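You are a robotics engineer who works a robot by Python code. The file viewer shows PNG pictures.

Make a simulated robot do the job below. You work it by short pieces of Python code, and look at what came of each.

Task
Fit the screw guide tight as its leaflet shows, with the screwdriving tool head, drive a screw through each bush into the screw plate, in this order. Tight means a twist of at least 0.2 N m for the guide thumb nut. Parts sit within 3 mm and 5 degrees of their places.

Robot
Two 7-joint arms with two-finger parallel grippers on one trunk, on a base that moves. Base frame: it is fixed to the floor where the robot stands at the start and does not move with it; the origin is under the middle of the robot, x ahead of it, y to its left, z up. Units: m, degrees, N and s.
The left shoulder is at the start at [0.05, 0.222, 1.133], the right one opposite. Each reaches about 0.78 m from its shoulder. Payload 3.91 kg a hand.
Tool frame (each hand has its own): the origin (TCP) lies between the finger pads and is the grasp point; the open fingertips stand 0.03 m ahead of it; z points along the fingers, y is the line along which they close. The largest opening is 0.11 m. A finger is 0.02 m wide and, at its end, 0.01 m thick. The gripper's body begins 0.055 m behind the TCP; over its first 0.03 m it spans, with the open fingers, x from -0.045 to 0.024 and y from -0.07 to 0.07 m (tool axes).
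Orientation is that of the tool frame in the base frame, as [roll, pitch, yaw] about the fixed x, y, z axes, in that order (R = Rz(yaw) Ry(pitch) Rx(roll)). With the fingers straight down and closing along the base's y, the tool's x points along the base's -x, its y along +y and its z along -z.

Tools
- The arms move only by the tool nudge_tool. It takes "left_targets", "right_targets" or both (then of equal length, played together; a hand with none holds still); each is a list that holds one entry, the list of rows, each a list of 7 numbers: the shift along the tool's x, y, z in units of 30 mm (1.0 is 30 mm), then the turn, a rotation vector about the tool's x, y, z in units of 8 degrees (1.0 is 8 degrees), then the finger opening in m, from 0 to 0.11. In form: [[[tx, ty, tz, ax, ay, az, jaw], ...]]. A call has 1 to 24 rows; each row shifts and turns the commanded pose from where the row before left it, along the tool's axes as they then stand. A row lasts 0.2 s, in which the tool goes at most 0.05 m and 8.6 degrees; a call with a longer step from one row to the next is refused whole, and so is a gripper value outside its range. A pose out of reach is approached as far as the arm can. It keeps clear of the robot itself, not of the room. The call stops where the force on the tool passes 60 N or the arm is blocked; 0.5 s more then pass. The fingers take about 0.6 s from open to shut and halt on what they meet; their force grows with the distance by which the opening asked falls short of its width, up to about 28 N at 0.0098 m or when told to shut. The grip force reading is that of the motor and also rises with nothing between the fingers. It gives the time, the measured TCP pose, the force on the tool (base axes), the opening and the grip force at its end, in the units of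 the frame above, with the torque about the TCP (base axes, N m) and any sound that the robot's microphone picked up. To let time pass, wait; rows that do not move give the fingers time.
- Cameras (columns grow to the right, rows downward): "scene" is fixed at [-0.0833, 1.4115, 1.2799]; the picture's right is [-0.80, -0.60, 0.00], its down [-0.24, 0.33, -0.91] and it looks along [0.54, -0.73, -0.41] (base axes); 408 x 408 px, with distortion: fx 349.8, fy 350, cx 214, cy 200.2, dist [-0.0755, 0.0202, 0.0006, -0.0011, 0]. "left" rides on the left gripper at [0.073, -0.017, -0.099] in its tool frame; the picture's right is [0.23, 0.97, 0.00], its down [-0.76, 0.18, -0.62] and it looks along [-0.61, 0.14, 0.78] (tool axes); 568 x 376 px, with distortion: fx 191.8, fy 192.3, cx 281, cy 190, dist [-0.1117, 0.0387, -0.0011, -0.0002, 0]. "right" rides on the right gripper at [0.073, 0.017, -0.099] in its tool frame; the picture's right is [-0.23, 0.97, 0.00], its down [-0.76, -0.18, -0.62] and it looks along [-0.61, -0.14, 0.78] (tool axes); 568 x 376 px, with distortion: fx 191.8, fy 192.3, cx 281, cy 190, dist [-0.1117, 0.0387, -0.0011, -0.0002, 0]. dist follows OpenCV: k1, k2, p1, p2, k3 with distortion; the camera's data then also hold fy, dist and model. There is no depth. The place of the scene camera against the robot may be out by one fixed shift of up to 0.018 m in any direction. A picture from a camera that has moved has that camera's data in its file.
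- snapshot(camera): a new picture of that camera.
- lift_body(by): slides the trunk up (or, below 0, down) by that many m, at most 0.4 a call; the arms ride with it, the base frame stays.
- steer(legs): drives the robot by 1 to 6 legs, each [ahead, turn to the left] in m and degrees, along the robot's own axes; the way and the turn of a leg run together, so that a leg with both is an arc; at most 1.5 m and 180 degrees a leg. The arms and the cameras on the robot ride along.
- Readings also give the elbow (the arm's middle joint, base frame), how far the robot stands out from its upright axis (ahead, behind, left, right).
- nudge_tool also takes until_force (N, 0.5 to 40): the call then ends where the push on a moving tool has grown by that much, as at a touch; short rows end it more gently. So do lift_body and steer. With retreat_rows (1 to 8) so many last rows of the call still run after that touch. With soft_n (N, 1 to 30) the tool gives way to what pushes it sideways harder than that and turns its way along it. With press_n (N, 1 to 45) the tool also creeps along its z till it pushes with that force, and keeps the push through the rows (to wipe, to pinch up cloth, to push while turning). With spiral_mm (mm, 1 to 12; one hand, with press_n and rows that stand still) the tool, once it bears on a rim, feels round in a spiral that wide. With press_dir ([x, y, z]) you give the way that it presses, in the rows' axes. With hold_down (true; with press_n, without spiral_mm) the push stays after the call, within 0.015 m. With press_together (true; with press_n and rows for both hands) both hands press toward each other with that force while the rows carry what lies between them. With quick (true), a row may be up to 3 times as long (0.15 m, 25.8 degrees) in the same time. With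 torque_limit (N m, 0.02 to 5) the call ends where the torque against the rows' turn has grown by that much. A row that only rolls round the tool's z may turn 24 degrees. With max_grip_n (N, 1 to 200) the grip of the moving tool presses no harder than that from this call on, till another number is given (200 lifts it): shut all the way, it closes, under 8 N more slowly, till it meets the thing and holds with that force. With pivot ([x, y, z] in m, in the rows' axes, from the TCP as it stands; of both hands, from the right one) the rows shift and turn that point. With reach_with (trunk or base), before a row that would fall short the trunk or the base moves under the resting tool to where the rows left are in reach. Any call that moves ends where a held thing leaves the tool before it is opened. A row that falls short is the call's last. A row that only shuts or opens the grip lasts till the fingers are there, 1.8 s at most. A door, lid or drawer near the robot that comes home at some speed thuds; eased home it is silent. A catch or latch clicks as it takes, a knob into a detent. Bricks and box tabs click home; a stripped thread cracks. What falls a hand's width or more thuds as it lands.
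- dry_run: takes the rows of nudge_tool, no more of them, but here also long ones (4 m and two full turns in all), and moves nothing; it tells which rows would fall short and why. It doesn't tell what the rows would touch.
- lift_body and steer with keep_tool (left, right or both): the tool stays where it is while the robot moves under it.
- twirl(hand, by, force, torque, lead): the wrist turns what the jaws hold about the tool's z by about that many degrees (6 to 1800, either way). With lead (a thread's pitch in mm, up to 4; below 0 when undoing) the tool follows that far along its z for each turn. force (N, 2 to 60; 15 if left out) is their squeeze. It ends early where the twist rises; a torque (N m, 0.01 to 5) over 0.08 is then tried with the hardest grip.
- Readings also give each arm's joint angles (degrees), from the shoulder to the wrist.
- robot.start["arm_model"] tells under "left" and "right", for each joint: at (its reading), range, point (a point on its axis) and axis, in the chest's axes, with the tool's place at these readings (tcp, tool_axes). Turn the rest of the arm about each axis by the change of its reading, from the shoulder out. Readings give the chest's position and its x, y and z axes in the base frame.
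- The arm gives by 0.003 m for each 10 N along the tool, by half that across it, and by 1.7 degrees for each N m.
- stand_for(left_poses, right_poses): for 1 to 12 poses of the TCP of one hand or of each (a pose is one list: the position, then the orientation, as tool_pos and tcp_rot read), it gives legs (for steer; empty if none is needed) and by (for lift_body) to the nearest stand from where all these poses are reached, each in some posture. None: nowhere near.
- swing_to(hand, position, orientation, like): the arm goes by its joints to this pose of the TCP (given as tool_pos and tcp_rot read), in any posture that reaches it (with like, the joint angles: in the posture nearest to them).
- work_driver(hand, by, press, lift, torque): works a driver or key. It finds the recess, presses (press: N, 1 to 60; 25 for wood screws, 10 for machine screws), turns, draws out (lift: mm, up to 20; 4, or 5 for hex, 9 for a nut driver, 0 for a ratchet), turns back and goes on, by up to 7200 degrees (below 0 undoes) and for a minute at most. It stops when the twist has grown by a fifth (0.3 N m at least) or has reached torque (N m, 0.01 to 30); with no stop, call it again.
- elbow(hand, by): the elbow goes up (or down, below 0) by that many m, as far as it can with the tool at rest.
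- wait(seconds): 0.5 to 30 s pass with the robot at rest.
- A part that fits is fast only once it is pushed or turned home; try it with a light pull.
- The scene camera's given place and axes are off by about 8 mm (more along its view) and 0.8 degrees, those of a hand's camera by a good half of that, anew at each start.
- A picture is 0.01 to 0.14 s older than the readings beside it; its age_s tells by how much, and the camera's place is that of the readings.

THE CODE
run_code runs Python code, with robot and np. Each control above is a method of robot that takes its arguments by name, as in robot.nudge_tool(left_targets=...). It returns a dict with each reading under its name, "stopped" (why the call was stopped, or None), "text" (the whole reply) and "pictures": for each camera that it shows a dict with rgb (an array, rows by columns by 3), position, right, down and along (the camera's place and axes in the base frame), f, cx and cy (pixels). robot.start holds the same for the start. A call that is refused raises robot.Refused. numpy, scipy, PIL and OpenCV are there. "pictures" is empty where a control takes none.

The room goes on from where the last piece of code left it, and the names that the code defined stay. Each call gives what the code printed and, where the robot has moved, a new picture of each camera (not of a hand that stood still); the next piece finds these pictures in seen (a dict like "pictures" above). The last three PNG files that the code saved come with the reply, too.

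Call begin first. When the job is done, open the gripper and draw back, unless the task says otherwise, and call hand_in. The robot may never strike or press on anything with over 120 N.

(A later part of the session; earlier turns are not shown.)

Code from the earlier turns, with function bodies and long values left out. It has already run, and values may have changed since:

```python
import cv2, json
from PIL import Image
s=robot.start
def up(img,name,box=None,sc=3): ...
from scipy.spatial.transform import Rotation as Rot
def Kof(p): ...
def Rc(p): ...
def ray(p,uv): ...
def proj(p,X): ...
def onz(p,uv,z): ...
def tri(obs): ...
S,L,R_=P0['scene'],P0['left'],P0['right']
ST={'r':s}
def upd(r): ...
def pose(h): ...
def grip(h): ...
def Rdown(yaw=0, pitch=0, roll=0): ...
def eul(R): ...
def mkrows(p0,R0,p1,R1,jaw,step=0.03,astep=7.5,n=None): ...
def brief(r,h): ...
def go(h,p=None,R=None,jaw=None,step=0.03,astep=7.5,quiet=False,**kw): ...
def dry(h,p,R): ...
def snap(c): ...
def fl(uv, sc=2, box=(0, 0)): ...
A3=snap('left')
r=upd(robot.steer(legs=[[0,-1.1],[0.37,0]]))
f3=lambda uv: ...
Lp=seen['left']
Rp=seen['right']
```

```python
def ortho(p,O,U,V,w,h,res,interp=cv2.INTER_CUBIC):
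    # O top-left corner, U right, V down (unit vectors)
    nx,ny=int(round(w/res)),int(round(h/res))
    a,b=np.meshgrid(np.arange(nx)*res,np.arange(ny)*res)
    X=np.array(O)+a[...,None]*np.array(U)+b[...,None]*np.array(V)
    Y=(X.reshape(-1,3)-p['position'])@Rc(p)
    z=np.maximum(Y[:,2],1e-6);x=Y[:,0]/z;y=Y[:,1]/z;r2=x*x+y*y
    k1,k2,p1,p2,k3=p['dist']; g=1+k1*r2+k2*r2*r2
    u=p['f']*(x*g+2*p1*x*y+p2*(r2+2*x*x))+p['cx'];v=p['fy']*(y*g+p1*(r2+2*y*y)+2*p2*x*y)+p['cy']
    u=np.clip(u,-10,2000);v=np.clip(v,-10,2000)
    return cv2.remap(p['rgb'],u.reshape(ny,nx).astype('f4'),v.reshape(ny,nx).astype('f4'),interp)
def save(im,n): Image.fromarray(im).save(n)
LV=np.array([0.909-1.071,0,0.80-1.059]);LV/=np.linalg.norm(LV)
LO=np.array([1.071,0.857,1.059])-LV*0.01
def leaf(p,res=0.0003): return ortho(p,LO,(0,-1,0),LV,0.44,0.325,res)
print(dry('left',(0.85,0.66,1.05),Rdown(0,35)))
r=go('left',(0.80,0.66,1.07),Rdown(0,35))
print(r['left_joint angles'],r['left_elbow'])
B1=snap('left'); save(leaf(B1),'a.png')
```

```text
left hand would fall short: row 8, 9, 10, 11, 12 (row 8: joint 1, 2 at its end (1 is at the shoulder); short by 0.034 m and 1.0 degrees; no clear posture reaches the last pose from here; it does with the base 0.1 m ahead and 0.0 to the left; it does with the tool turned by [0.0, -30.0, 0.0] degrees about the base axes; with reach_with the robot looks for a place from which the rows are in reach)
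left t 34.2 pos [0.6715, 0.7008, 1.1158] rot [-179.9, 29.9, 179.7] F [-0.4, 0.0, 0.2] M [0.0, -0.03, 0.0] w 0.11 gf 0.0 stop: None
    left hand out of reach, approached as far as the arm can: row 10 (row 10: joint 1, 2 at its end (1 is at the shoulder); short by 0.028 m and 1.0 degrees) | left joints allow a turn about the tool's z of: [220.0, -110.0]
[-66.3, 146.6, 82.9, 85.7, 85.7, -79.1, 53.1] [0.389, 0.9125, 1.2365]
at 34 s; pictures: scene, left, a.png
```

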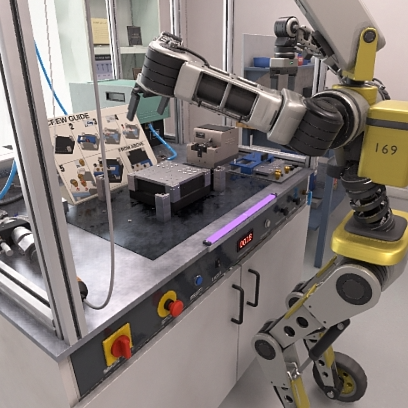

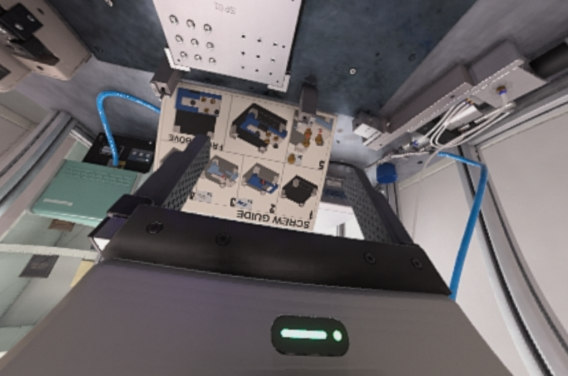

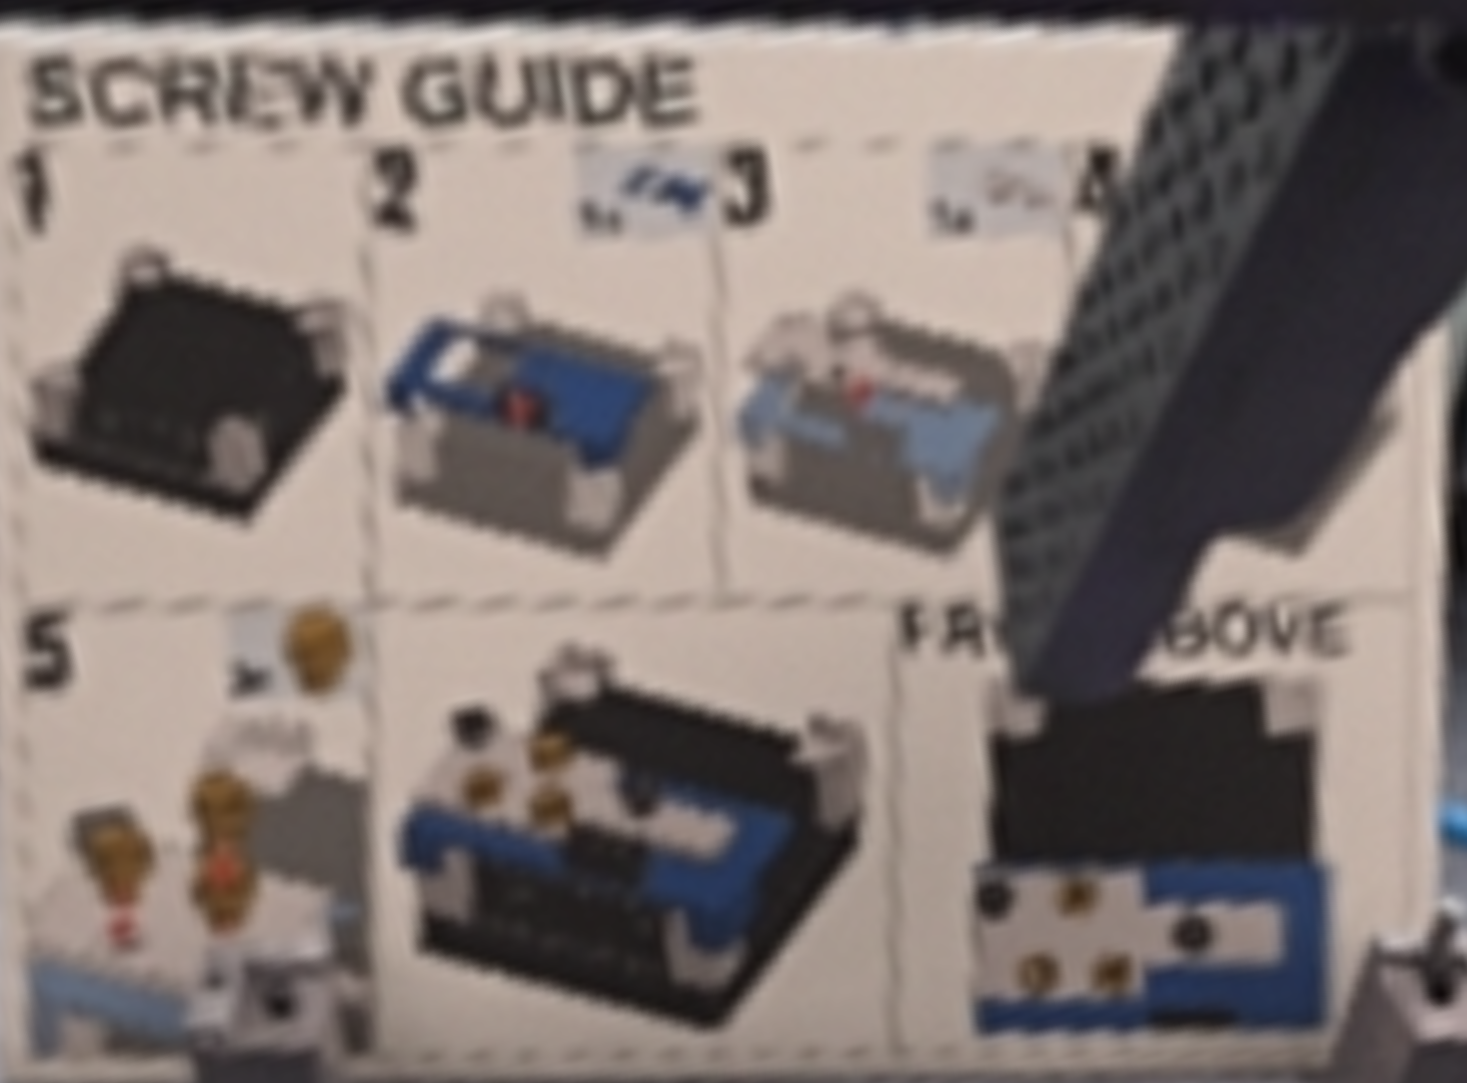

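```python
AM=s['arm_model']
from scipy.optimize import least_squares
def fk(h,q,chest=None,all=False):
    m=AM[h];R=np.eye(3);t=np.zeros(3);pts=[]
    for i in range(7):
        p=np.array(m['point'][i]);a=np.array(m['axis'][i]);a=a/np.linalg.norm(a)
        pts.append(R@p+t)
        Ri=Rot.from_rotvec(a*np.radians(q[i]-m['at'][i])).as_matrix()
        t=R@(p-Ri@p)+t;R=R@Ri
    P=R@np.array(m['tcp'])+t;RR=R@np.array(m['tool_axes']).T
    if chest is None: chest=(np.array(ST['r']['chest position']),np.array(ST['r']['chest axes']).T)
    c,C=chest
    if all: return C@P+c,C@RR,np.array(pts)@C.T+c
    return C@P+c,C@RR
for h in('left','right'):
    P,RR,pts=fk(h,ST['r'][h+'_joint angles'],all=True);print(P,eul(RR),pose(h)[0],pts[3],ST['r'][h+'_elbow'])
def ik(h,p,R,q0,chest=None,w=1e-4):
    rg=np.array(AM[h]['range'],float);q0=np.clip(np.array(q0,float),rg[:,0]+2.1,rg[:,1]-2.1)
    def f(q):
        P,RR=fk(h,q,chest);return np.r_[P-p,0.2*Rot.from_matrix(RR@R.T).as_rotvec(),w*0.05*(q-q0)]
    o=least_squares(f,q0,bounds=(rg[:,0]+2,rg[:,1]-2),max_nfev=60)
    return o.x,np.linalg.norm(o.fun[:6])
def iks(h,p,R,n=14,chest=None,seed=0):
    rg=np.array(AM[h]['range'],float);g=np.random.default_rng(seed);out=[]
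    for i in range(n):
        q,e=ik(h,np.array(p),R,g.uniform(rg[:,0],rg[:,1])*0.8,chest)
        if e<0.002: out.append((np.minimum(q-rg[:,0],rg[:,1]-q).min(),q,fk(h,q,chest,True)[2][3]))
    out.sort(key=lambda x:-x[0]);return out
for m,q,e in iks('left',(0.67,0.70,1.115),Rdown(0,30)): print(round(m),q.round(0),e)
print()
for m,q,e in iks('left',(0.80,0.66,1.07),Rdown(0,40)): print(round(m),q.round(0),e)
```

```text
[0.6708 0.6998 1.1149] [np.float64(-179.8269005098848), np.float64(29.826740519914473), np.float64(179.77695052384405)] [0.6715 0.7008 1.1158] [0.3887 0.9155 1.2354] [0.389, 0.9125, 1.2365]
[0.4171 0.3438 1.1463] [np.float64(179.9760641758864), np.float64(-0.019465183524768594), np.float64(179.68067868830482)] [0.4169 0.3438 1.1466] [0.309  0.0961 1.2346] [0.3083, 0.0972, 1.2372]
40 [ 119.   33. -105.   86.  -90.   75. -126.] [0.3809 0.9123 1.2557]
37 [ 115.   33. -100.   86.  -93.   78. -126.] [0.3862 0.915  1.2417]
21 [  96.   32.  -71.   86. -111.   94. -130.] [0.4109 0.9091 1.167 ]
20 [  95.   31.  -69.   86. -112.   95. -130.] [0.4122 0.9076 1.1623]
12 [  87.   28.  -57.   86.   59. -103.   46.] [0.4209 0.893  1.1301]
2 [  76.   19.  -38.   86.   42. -113.   37.] [0.431  0.8536 1.0821]

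37 [ 97.  14. -87.  51.  67. -67.  41.] [0.4409 0.8191 1.1724]
35 [ 101.   14.  -96.   51. -106.   63. -137.] [0.4384 0.8188 1.1886]
31 [  93.   13.  -77.   51. -121.   71. -141.] [0.4432 0.8166 1.1548]
31 [ 110.   11. -116.   51.  -88.   55. -136.] [0.4307 0.8087 1.2247]
28 [ 80.   5. -40.  51.  28. -82.  27.] [0.445  0.7806 1.095 ]
24 [ 112.   10. -123.   51.   99.  -52.   44.] [0.4276 0.8023 1.2359]
23 [ 77.   0. -28.  51.  17. -84.  22.] [0.443  0.7605 1.0812]
2 [ 75. -21.  19.  51. -28. -82.  -0.] [0.4242 0.6675 1.0781]
at 34 s; pictures: none, as the robot has not moved
```

```python
r=go('left',(0.48,0.82,1.2),Rdown(0,30))
print(r['left_joint angles'])
for m,q,e in iks('left',(0.5,0.84,1.18),Rdown(0,30),n=20): print(round(m),q.round(0),e)
```

```text
left t 36.5 pos [0.4794, 0.8211, 1.2007] rot [179.8, 29.8, 179.9] F [0.2, 0.1, -0.6] M [0.01, 0.0, -0.03] w 0.11 gf 0.0 stop: None
    left joints allow a turn about the tool's z of: [220.0, -120.0]
[-34.1, 113.7, 76.8, 118.9, 104.1, -94.7, 52.1]
27 [ -9. 119.  40. 117. 109. -78.  44.] [0.1905 1.0236 1.2846]
17 [   3.  130.   22.  117.  -62.   66. -141.] [0.1605 0.9928 1.3313]
16 [  3. 131.  21. 117. 119. -65.  38.] [0.1586 0.9899 1.3346]
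13 [ 115.   69.  -73.  117.  -86.  102. -131.] [0.2625 1.0395 1.1922]
9 [ 106.   67.  -62.  117.  -88.  106. -131.] [0.2748 1.0367 1.1783]
2 [  92.   63.  -45.  117.  -92.  113. -131.] [0.2977 1.0278 1.1535]
2 [  92.   63.  -45.  117.   88. -113.   49.] [0.2977 1.0279 1.1535]
2 [  92.   63.  -45.  117.   88. -113.   49.] [0.2977 1.0279 1.1535]
at 36 s; pictures: scene, left
```

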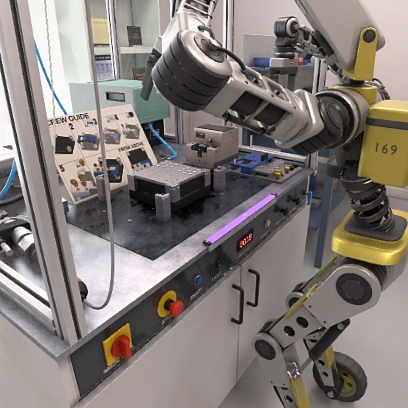

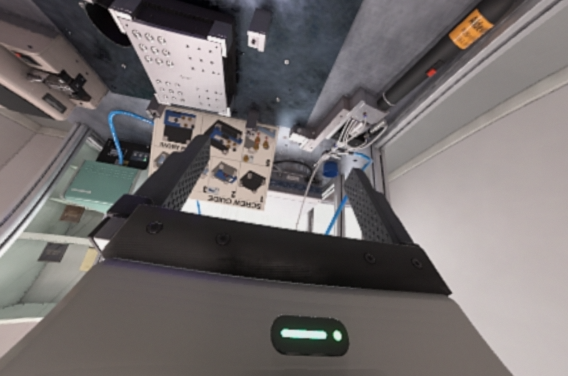

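```python
tp=np.array((0.52,0.80,1.14));tR=Rdown(0,30)
q1,e=ik('left',tp,tR,[120,65,-80,113,94,-98,49]);print(q1,e)
q0=np.array(ST['r']['left_joint angles'])
def path(h,q0,q1,n=9):
    for a in np.linspace(0,1,n):
        P,RR,pts=fk(h,q0+(q1-q0)*a,all=True);print(round(a,2),'tcp',P.round(3),'z',RR[:,2].round(2),'elb',pts[3].round(3),'wr',pts[5].round(3))
path('left',q0,q1)
```

```text
[115.7582  64.2815 -82.9043 120.5372  89.9787 -93.8741  56.4241] 1.4128390773478082e-07
0.0 tcp [0.478 0.819 1.199] z [ 0.5   0.   -0.87] elb [0.232 1.034 1.245] wr [0.384 0.819 1.364]
0.12 tcp [0.469 0.876 1.197] z [ 0.51  0.06 -0.86] elb [0.19  1.048 1.233] wr [0.372 0.864 1.36 ]
0.25 tcp [0.461 0.916 1.183] z [ 0.51  0.05 -0.86] elb [0.163 1.059 1.205] wr [0.363 0.906 1.346]
0.38 tcp [0.46  0.932 1.161] z [ 0.51 -0.01 -0.86] elb [0.157 1.065 1.171] wr [0.363 0.933 1.324]
0.5 tcp [0.47  0.923 1.14 ] z [ 0.51 -0.09 -0.86] elb [0.171 1.067 1.142] wr [0.374 0.94  1.303]
0.62 tcp [0.487 0.895 1.127] z [ 0.49 -0.15 -0.86] elb [0.2   1.064 1.127] wr [0.393 0.924 1.29 ]
0.75 tcp [0.503 0.857 1.124] z [ 0.48 -0.17 -0.86] elb [0.235 1.055 1.131] wr [0.412 0.89  1.288]
0.88 tcp [0.514 0.821 1.13 ] z [ 0.48 -0.12 -0.87] elb [0.266 1.043 1.157] wr [0.423 0.845 1.295]
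1.0 tcp [0.52 0.8  1.14] z [ 0.5  -0.   -0.87] elb [0.283 1.028 1.2  ] wr [0.425 0.8   1.305]
at 36 s; pictures: none, as the robot has not moved
```

```python
def swing(h,p,R,like):
    r=upd(robot.swing_to(hand=h,position=[float(x) for x in p],orientation=[float(x) for x in eul(R)],like=[float(x) for x in like]));brief(r,h);print(r[h+'_joint angles'],r[h+'_elbow']);return r
r=swing('left',tp,tR,q1)
print(dry('left',(0.87,0.72,1.08),Rdown(0,42)))
r=go('left',(0.86,0.72,1.08),Rdown(0,42))
print(r['left_joint angles'],r['left_elbow'])
B2=snap('left'); save(leaf(B2),'a.png')
```

```text
left t 41.9 pos [0.5216, 0.8007, 1.1396] rot [-179.9, 30.3, 180.0] F [0.0, 0.5, -0.2] M [-0.01, 0.02, -0.01] w 0.11 gf 0.1 stop: None
[111.5, 64.2, -78.7, 121.1, 88.4, -95.0, 56.7] [0.2862, 1.0311, 1.1908]
left hand would fall short: row 12 (row 12: the arm is stretched; short by 0.016 m and 0.0 degrees; no clear posture reaches the last pose from here; it does with the base 0.1 m ahead and 0.0 to the left; it does with the tool turned by [0.0, -30.0, 0.0] degrees about the base axes; with reach_with the robot looks for a place from which the rows are in reach)
left t 44.8 pos [0.8528, 0.7208, 1.0783] rot [179.7, 41.4, 179.6] F [0.1, 0.1, -1.6] M [0.0, 0.02, 0.0] w 0.11 gf 0.0 stop: None
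    left hand out of reach, approached as far as the arm can: row 12 (row 12: the arm is stretched; short by 0.005 m and 0.0 degrees) | left joints allow a turn about the tool's z of: [180.0, -160.0]
[97.4, 0.7, -80.3, 10.7, 73.7, -58.4, 11.8] [0.4431, 0.752, 1.1767]
at 45 s; pictures: scene, left, a.png
```

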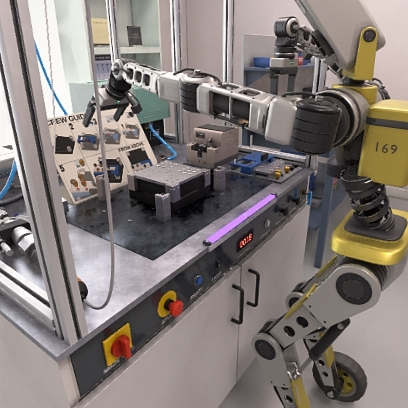

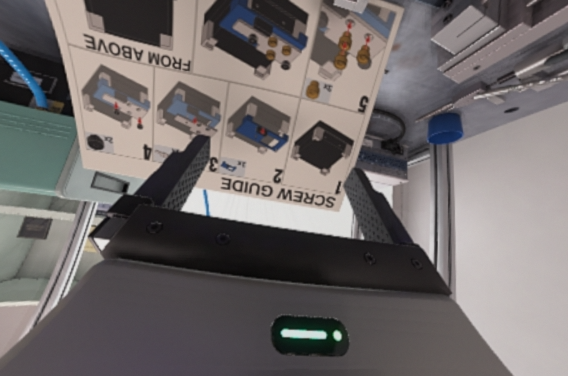

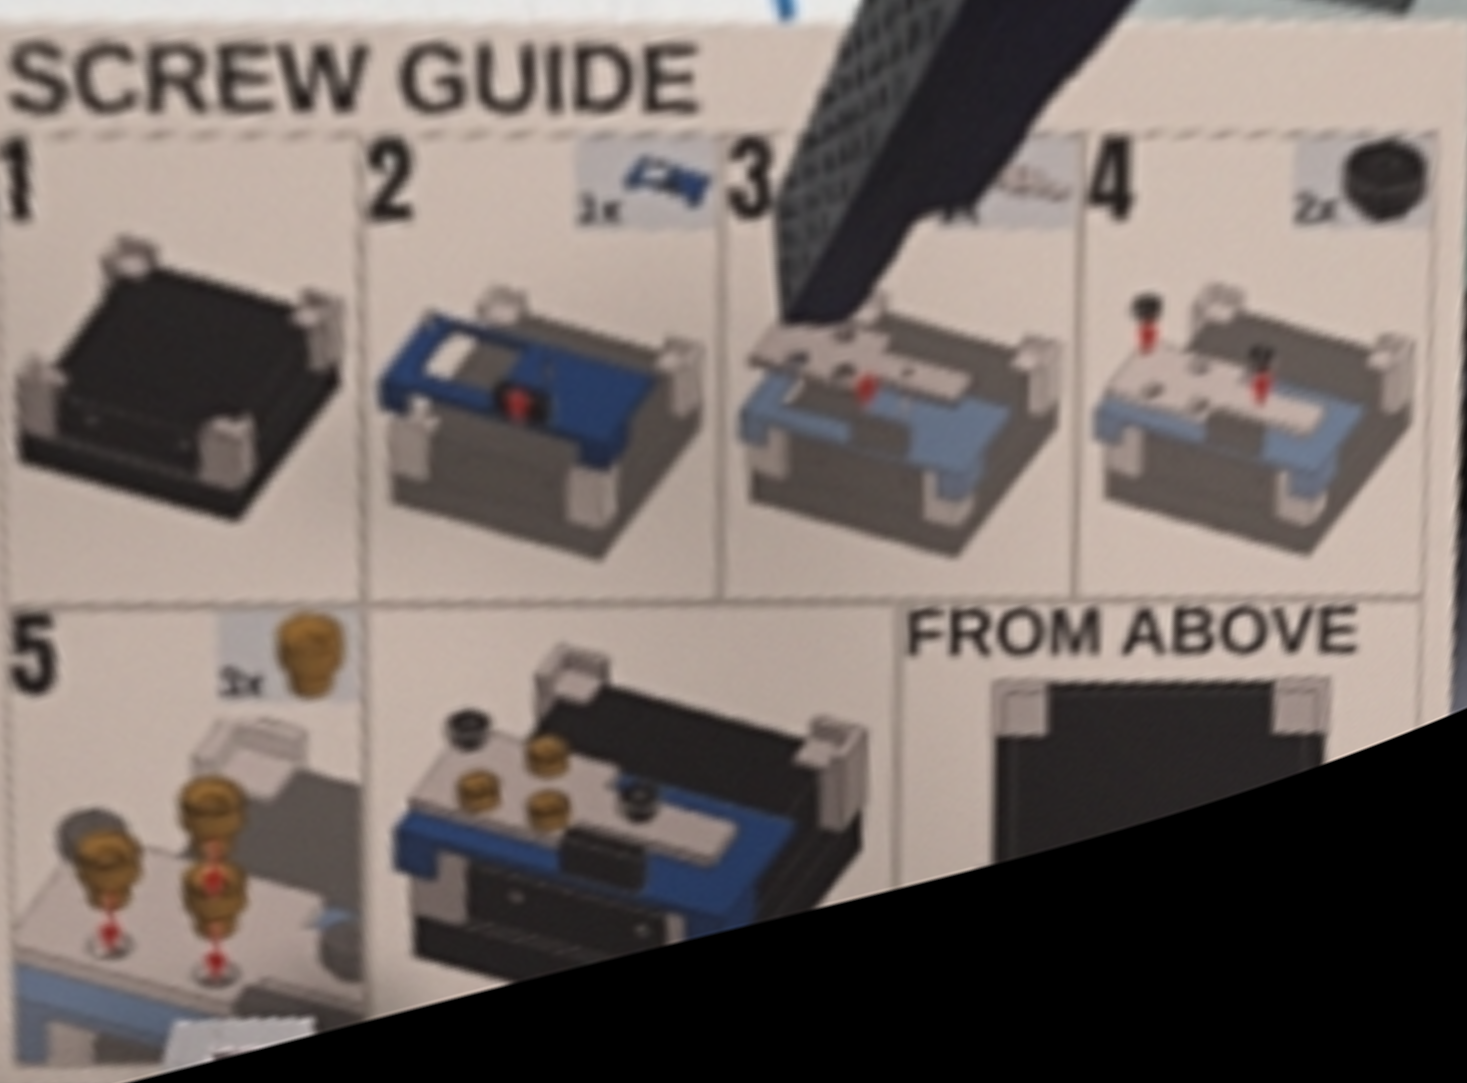

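```python
r=go('left',(0.825,0.62,1.0),Rdown(0,38))
B3=snap('left'); save(leaf(B3),'a.png')
save(ortho(B3,LO+LV*0.17+np.array([0,-0.10,0]),(0,-1,0),LV,0.34,0.16,0.0002),'b.png')
```

```text
left t 46.2 pos [0.827, 0.62, 1.0016] rot [-180.0, 37.9, -179.8] F [-0.2, -0.6, -0.9] M [0.0, -0.01, 0.02] w 0.11 gf 0.0 stop: None
    left joints allow a turn about the tool's z of: [200.0, -140.0]
at 46 s; pictures: scene, left, a.png, b.png
```

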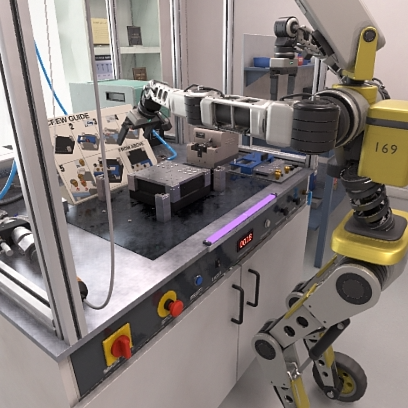

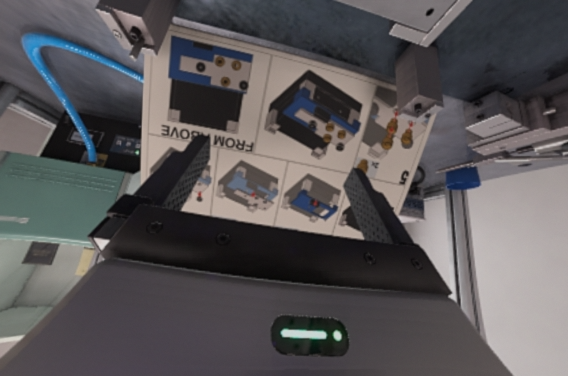

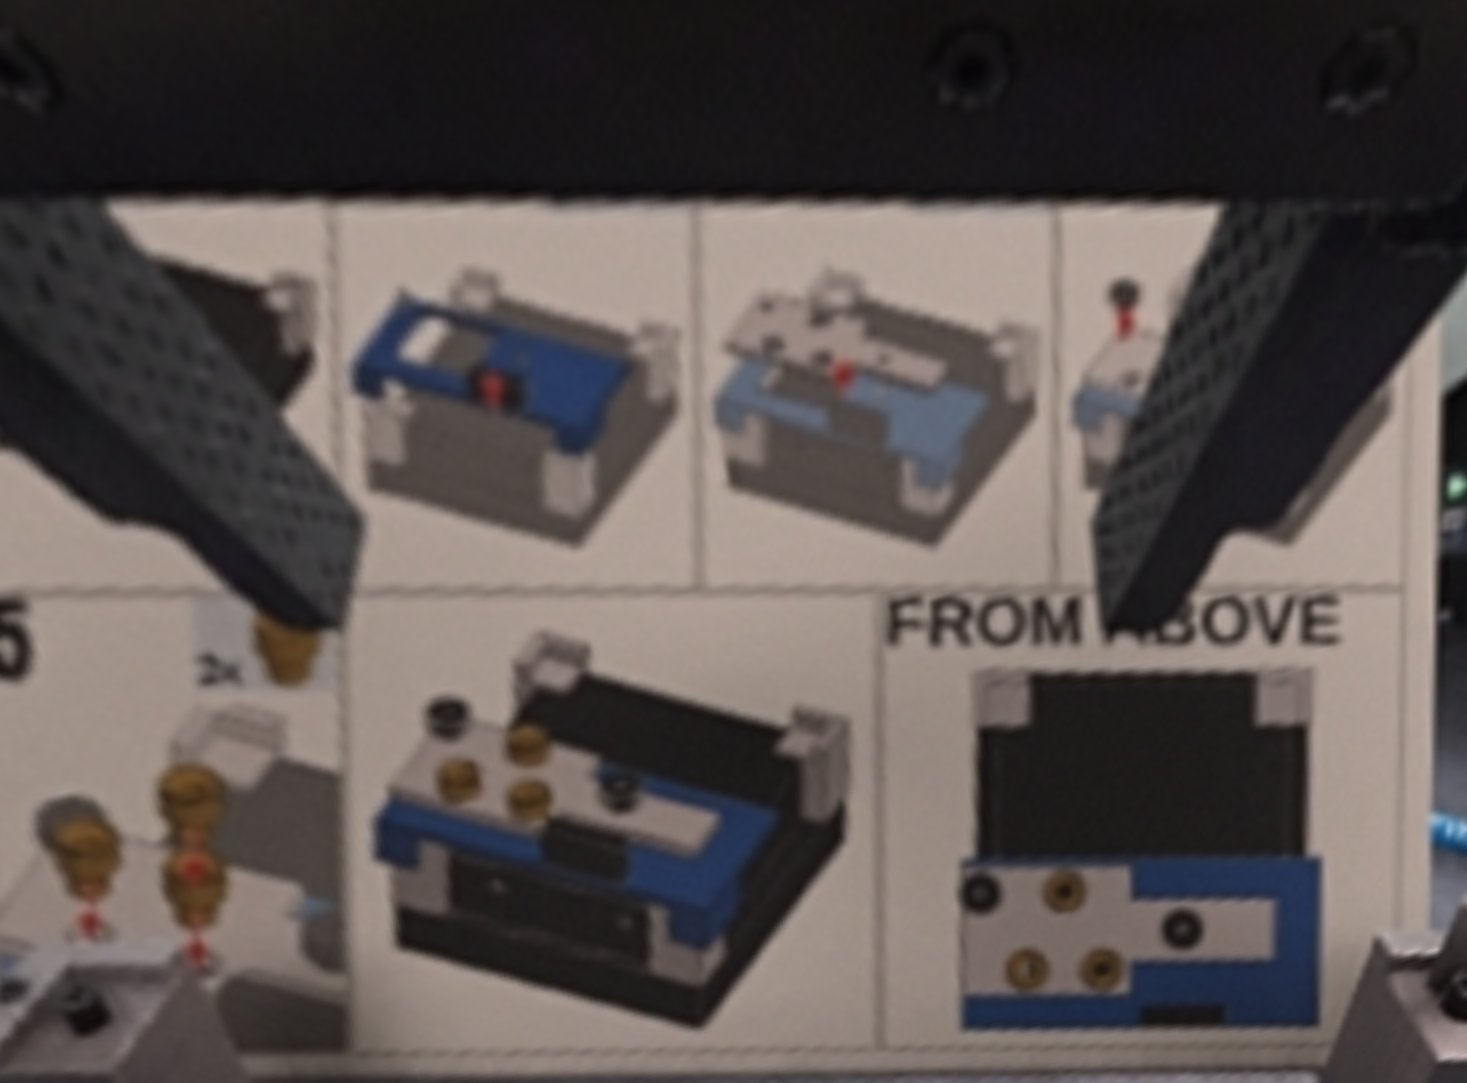

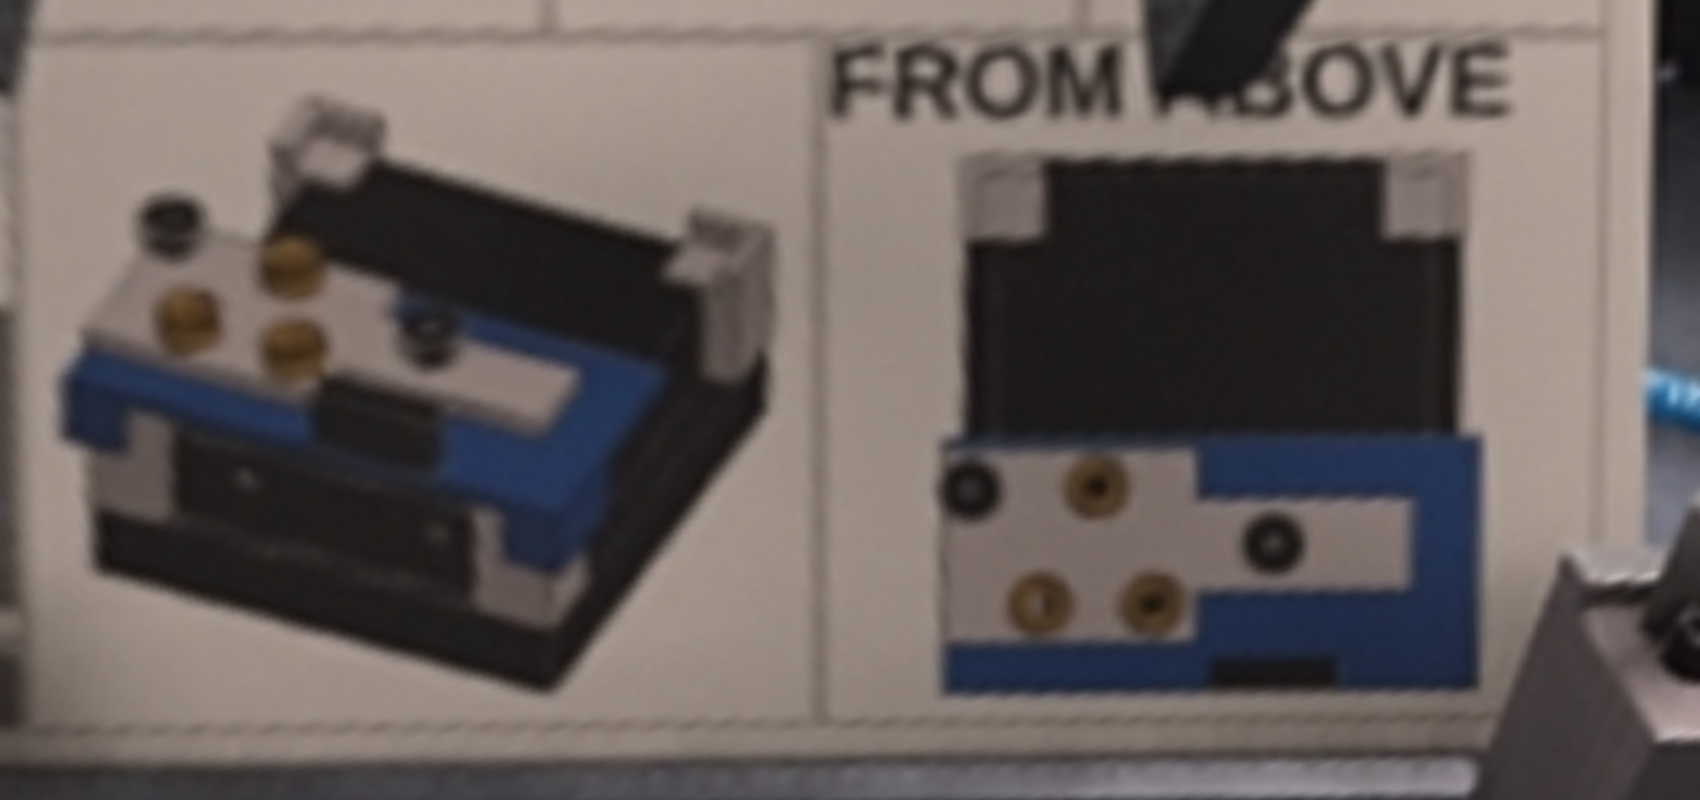

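```python
def top(p,xc,yc,z,wx,wy,res):
    # picture: up=+x, left=+y
    return ortho(p,(xc+wx/2,yc+wy/2,z),(0,-1,0),(-1,0,0),wy,wx,res)
def shot(h):
    p=snap(h);p['tp'],p['tR']=pose(h);p['hand']=h;return p
r=go('left',(0.76,0.62,1.0),Rdown(0,0))
C1=shot('left');save(top(C1,0.70,0.61,0.888,0.32,0.36,0.0003),'a.png')
r=go('left',(0.56,0.62,0.94),Rdown(0,15))
C2=shot('left');up(C2['rgb'][::-1,::-1],'b.png',(100,120,468,376),sc=4)
```

```text
left t 46.9 pos [0.8134, 0.6175, 1.001] rot [-180.0, 30.9, -180.0] F [-1.1, -0.4, 0.4] M [-0.02, -0.03, -0.03] w 0.11 gf 0.1 stop: None
    left hand out of reach, approached as far as the arm can: row 2 (row 2: the arm is stretched; short by 0.009 m and 6.0 degrees) | left joints allow a turn about the tool's z of: [190.0, -150.0]
left t 49.6 pos [0.5578, 0.6203, 0.9379] rot [180.0, 15.3, -179.7] F [-0.1, 0.5, 0.6] M [0.02, 0.0, 0.0] w 0.11 gf 0.1 stop: None
    left joints allow a turn about the tool's z of: [250.0, -100.0]
at 50 s; pictures: scene, left, a.png, b.png
```

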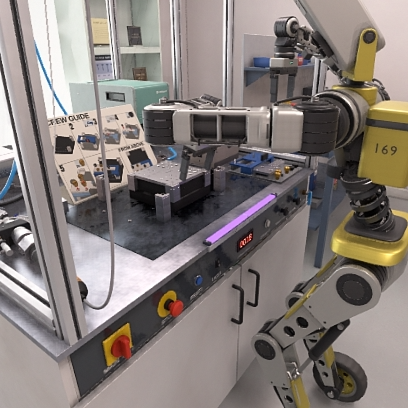

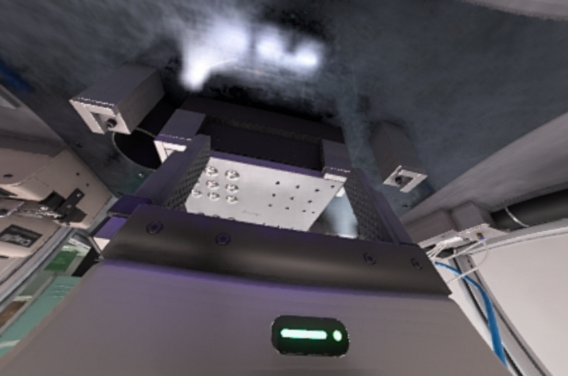

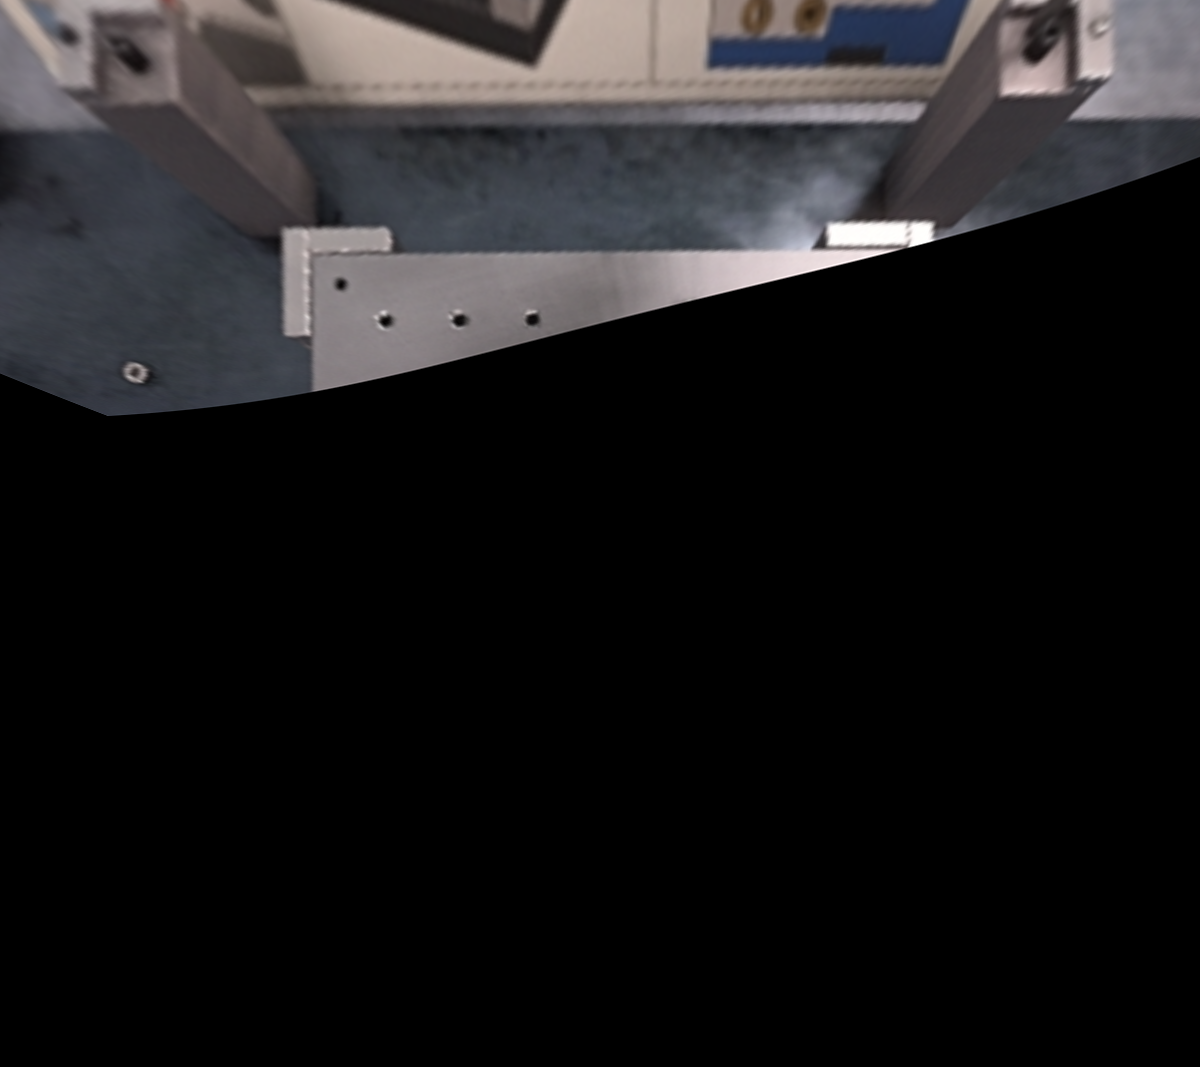

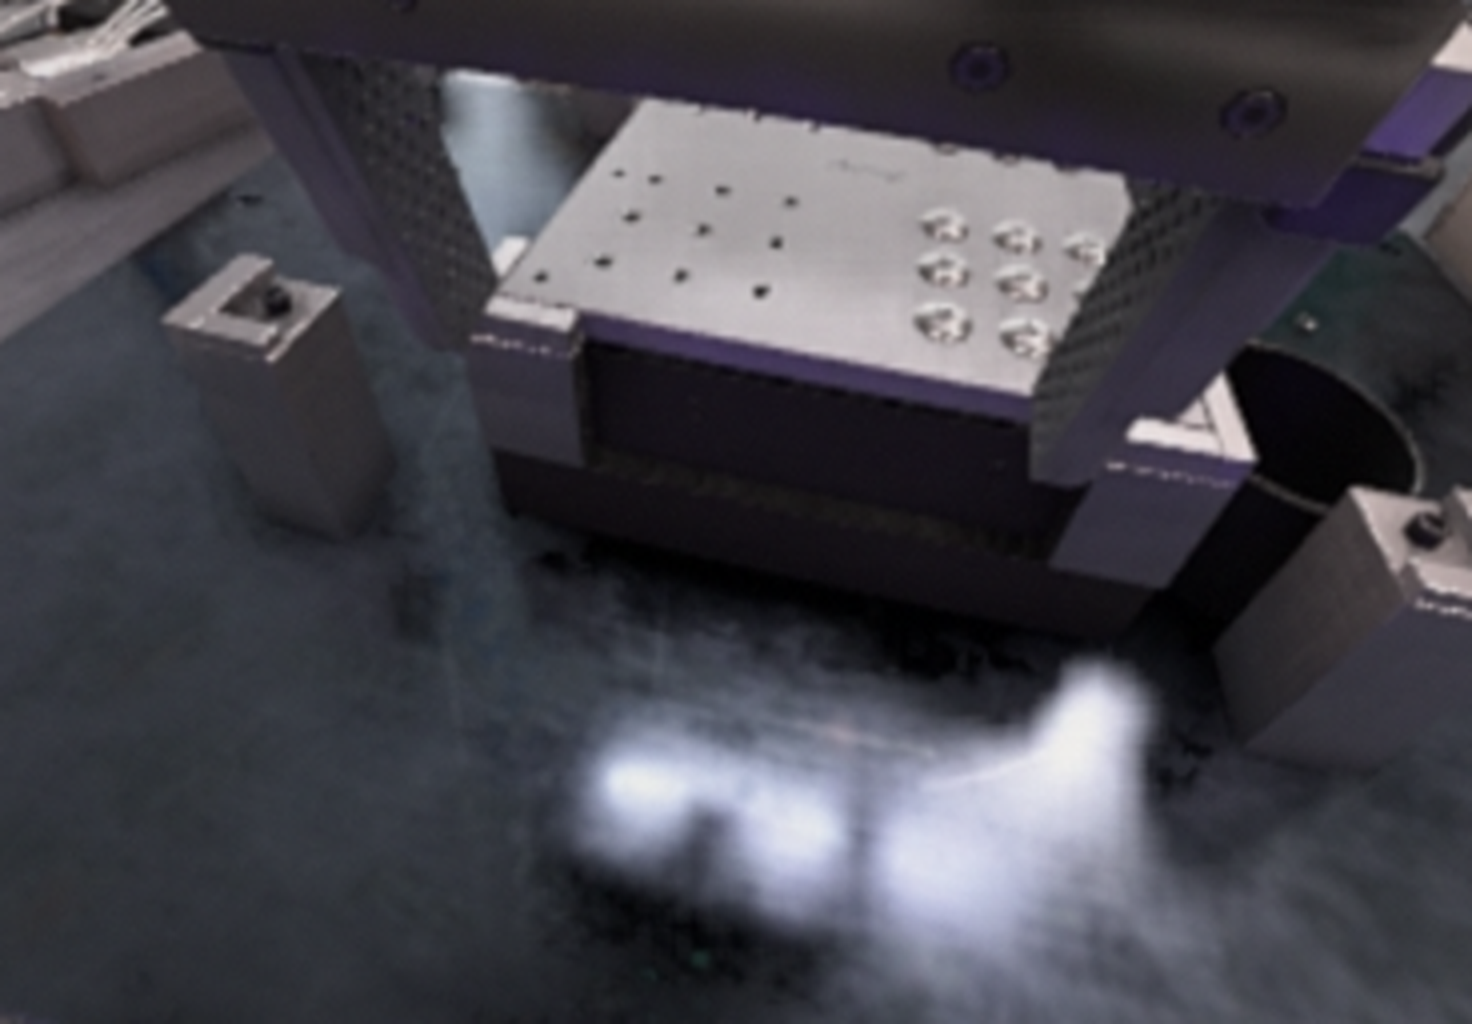

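```python
CL=[]
for (p,yaw,pit) in [((0.70,0.63,0.98),0,0),((0.70,0.65,0.95),0,0),((0.67,0.70,0.98),60,0),((0.67,0.58,0.98),-70,0),((0.65,0.64,1.02),-30,-15)]:
    r=go('left',p,Rdown(yaw,pit),quiet=True); print(r['left_tool_pos'],r['left_tcp_rot'],r['left_joint angles'],r['left_elbow'])
    robot.wait(seconds=0.5)
    upd(robot.wait(seconds=0.5))
    CL.append(shot('left'))
save(top(CL[0],0.70,0.61,0.888,0.26,0.28,0.00025),'a.png')
save(np.vstack([np.hstack([top(c,0.70,0.61,0.888,0.26,0.28,0.0004) for c in CL[i:i+2]]) for i in (1,3)]),'b.png')
```

```text
[0.7004, 0.6291, 0.9799] [-179.9, -0.7, 179.7] [91.9, 2.8, -85.8, 33.9, 87.9, -94.4, 31.2] [0.4485, 0.7624, 1.1474]
[0.6981, 0.6515, 0.9515] [-180.0, 0.4, 179.8] [88.7, 9.1, -86.0, 43.0, 86.2, -91.3, 34.0] [0.4452, 0.795, 1.1354]
[0.6723, 0.6995, 0.9789] [-180.0, -0.1, -119.8] [88.8, 21.8, -80.8, 60.0, 84.8, -97.0, 98.3] [0.4313, 0.8588, 1.1348]
[0.6682, 0.5806, 0.9809] [-179.9, -0.2, 110.1] [91.2, 2.9, -83.0, 46.6, 86.0, -96.1, -26.0] [0.4493, 0.7632, 1.1448]
[0.6512, 0.6395, 1.0218] [180.0, -14.5, 149.8] [94.7, 2.5, -82.0, 36.8, 87.5, -113.3, 4.7] [0.4468, 0.7622, 1.1617]
at 65 s; pictures: scene, left, a.png, b.png
```

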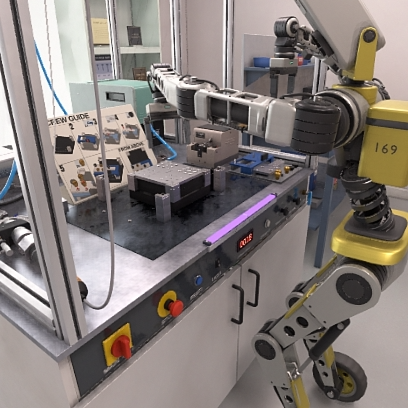

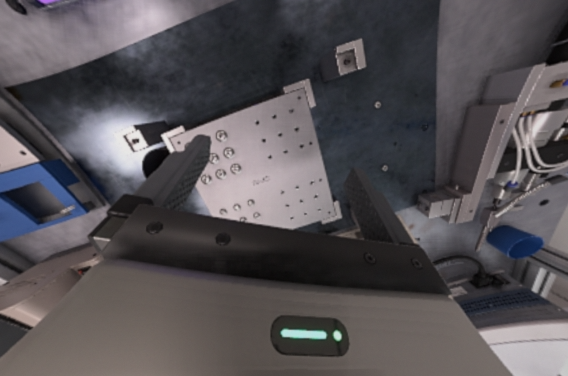

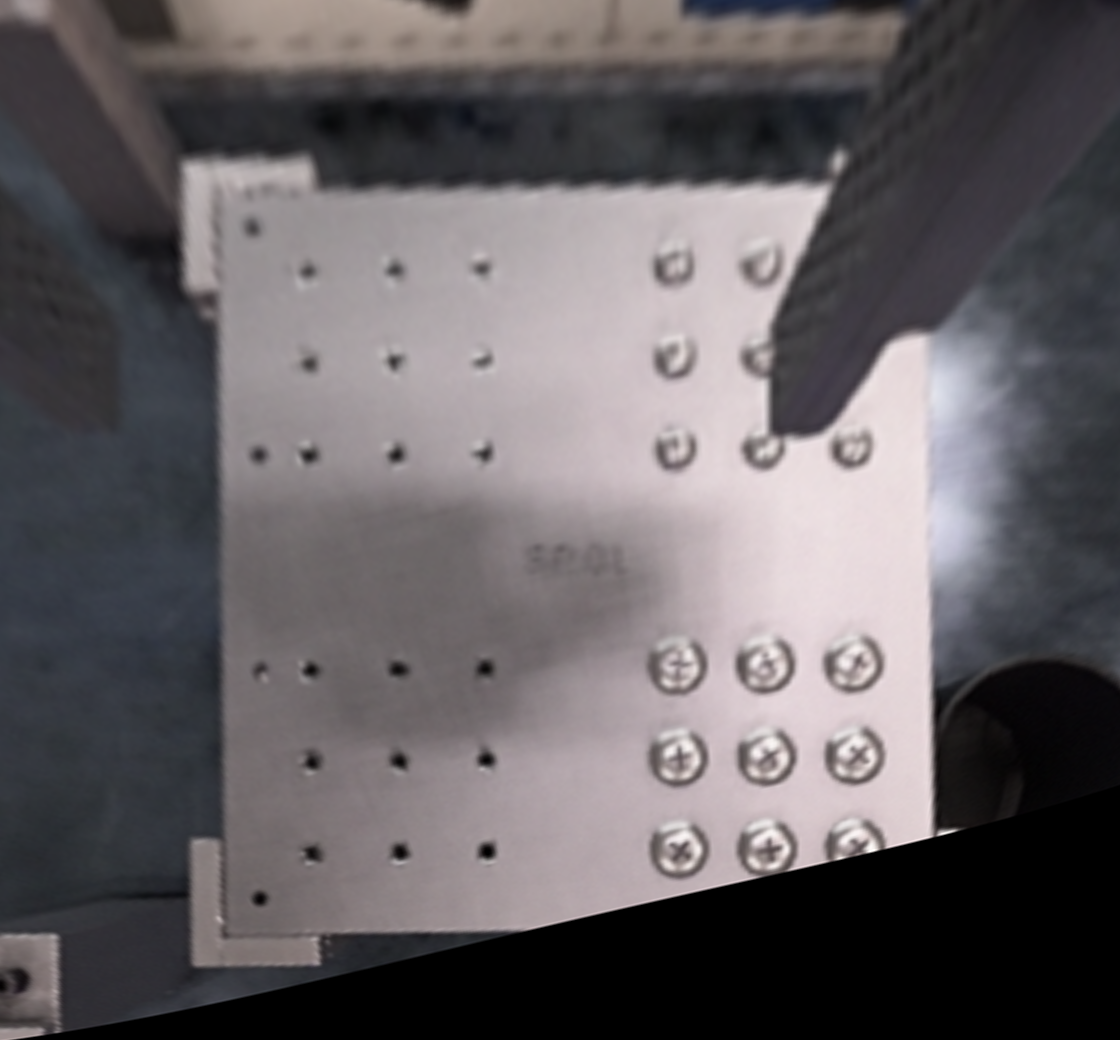

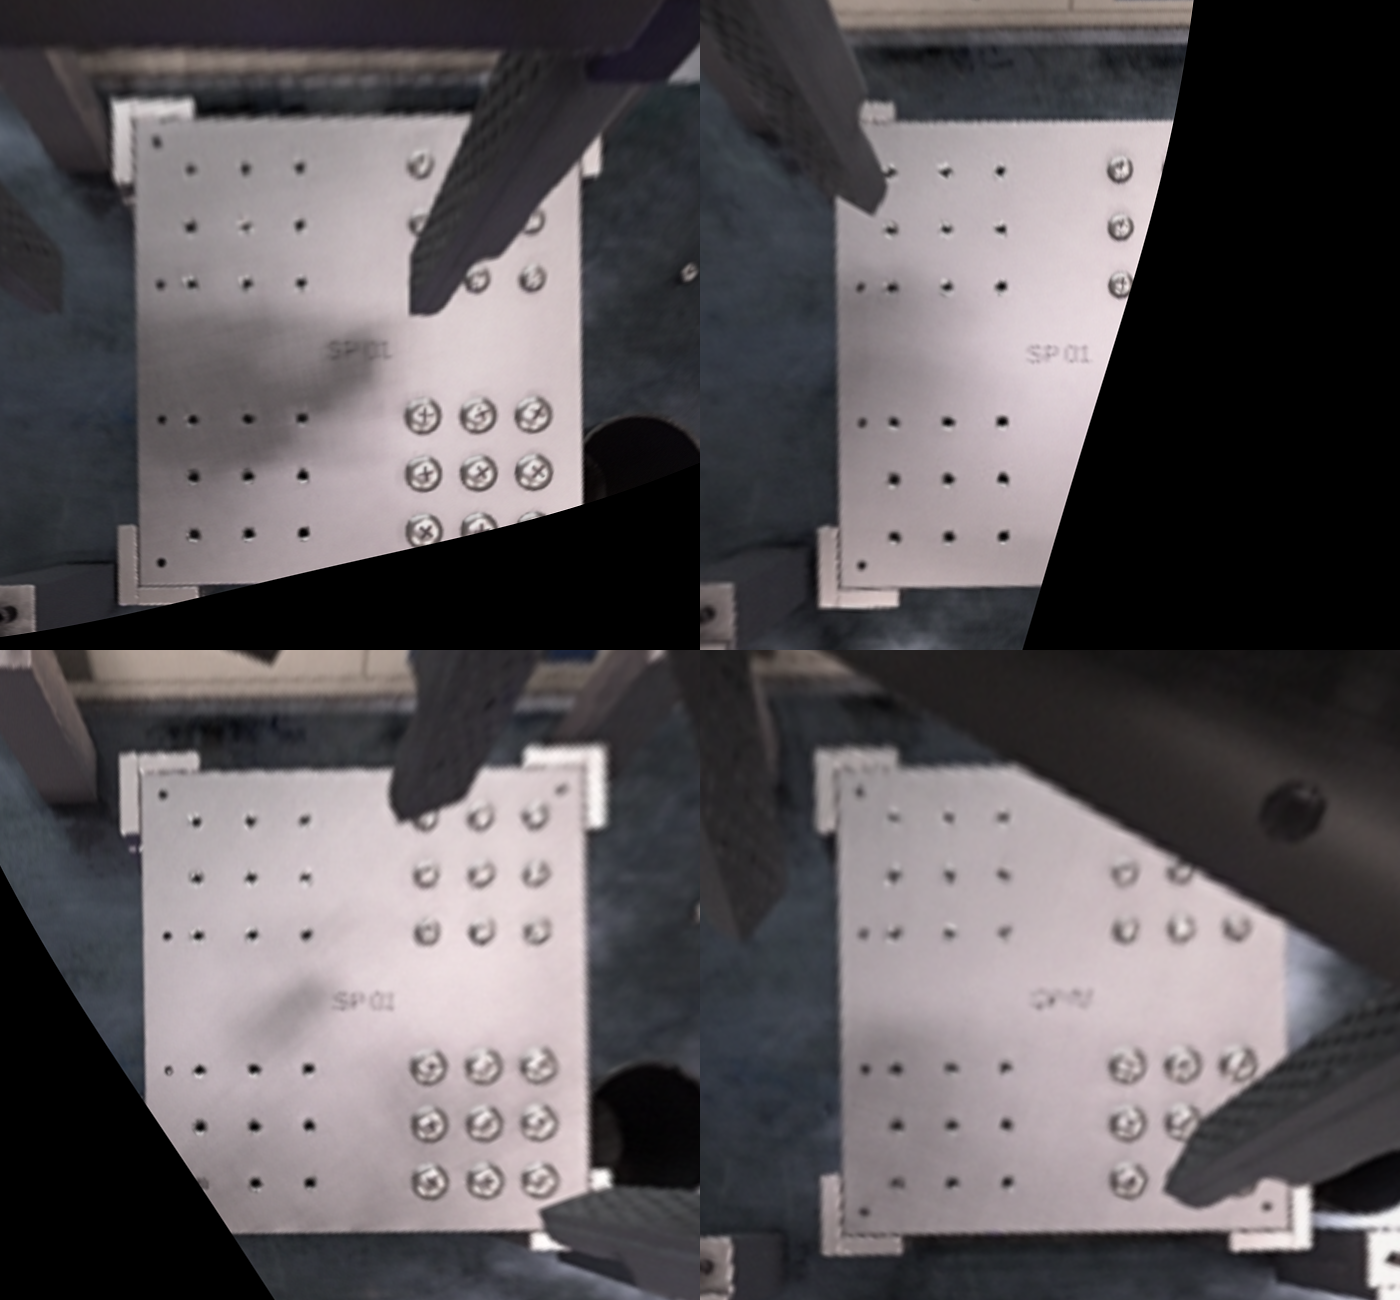

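```python
r=go('left',(0.55,0.88,1.08),Rdown(0,0))
print(r['left_joint angles'],r['left_elbow'])
print('post',onz(Rp,fl((1245,400),3,(0,120)),0.8),onz(Rp,fl((1228,385),3,(0,120)),0.8))
CR=[]
r=go('right',(0.50,0.46,1.08),Rdown(0,0));print(r['right_joint angles'],r['right_elbow'])
for (p,yaw,pit) in [((0.66,0.60,0.99),0,0),((0.66,0.62,0.95),0,0),((0.64,0.66,0.98),60,0),((0.64,0.56,0.98),-45,0),((0.62,0.62,1.03),30,-10)]:
    r=go('right',p,Rdown(yaw,pit),quiet=True); print(r['right_tool_pos'],r['right_tcp_rot'],r['right_joint angles'],r['right_elbow'])
    upd(robot.wait(seconds=0.5))
    CR.append(shot('right'))
save(np.vstack([np.hstack([top(c,0.70,0.61,0.888,0.26,0.28,0.0005) for c in cc]) for cc in (CR[:3],CR[2:])]),'b.png')
```

```text
left t 67.5 pos [0.5512, 0.8796, 1.0768] rot [179.9, -0.2, -179.5] F [0.8, -0.1, 0.0] M [0.02, 0.01, 0.0] w 0.11 gf 0.0 stop: None
    left joints allow a turn about the tool's z of: [200.0, -140.0]
[107.7, 59.8, -89.0, 91.8, 99.7, -106.1, 34.2] [0.3107, 1.0208, 1.183]
post [0.4126 0.0227 0.8   ] [0.4274 0.0292 0.8   ]
right t 69.1 pos [0.5024, 0.4636, 1.078] rot [-179.9, -0.1, 179.7] F [-0.1, -1.2, 0.4] M [0.01, -0.03, -0.02] w 0.1101 gf 0.1 stop: None
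    right joints allow a turn about the tool's z of: [310.0, -70.0]
[110.9, 29.2, -90.2, 101.0, -70.0, 96.4, -107.2] [0.3986, 0.197, 1.2308]
[0.6537, 0.5986, 0.9948] [179.9, -0.2, -179.8] [97.3, -14.9, -95.8, 27.9, -79.9, 92.9, -137.9] [0.4285, 0.4205, 1.1681]
[0.6578, 0.6162, 0.9555] [179.7, 0.3, -179.9] [92.4, -22.9, -97.3, 14.3, -81.4, 89.8, -143.4] [0.4143, 0.4572, 1.1414]
[0.653, 0.6245, 0.9623] [-179.9, 0.4, -164.7] [93.2, -23.7, -97.0, 14.9, -81.6, 90.3, -157.2] [0.4129, 0.4617, 1.1487]
[0.6432, 0.5608, 0.9796] [179.9, -0.2, 135.1] [97.4, -1.7, -97.0, 48.9, -79.6, 89.3, -85.3] [0.4438, 0.3536, 1.1687]
[0.62, 0.6123, 1.024] [-179.5, -8.8, -160.2] [99.4, -24.7, -93.7, 12.3, -78.6, 105.3, -162.4] [0.4064, 0.4675, 1.1723]
at 80 s; pictures: scene, right, left, b.png
```

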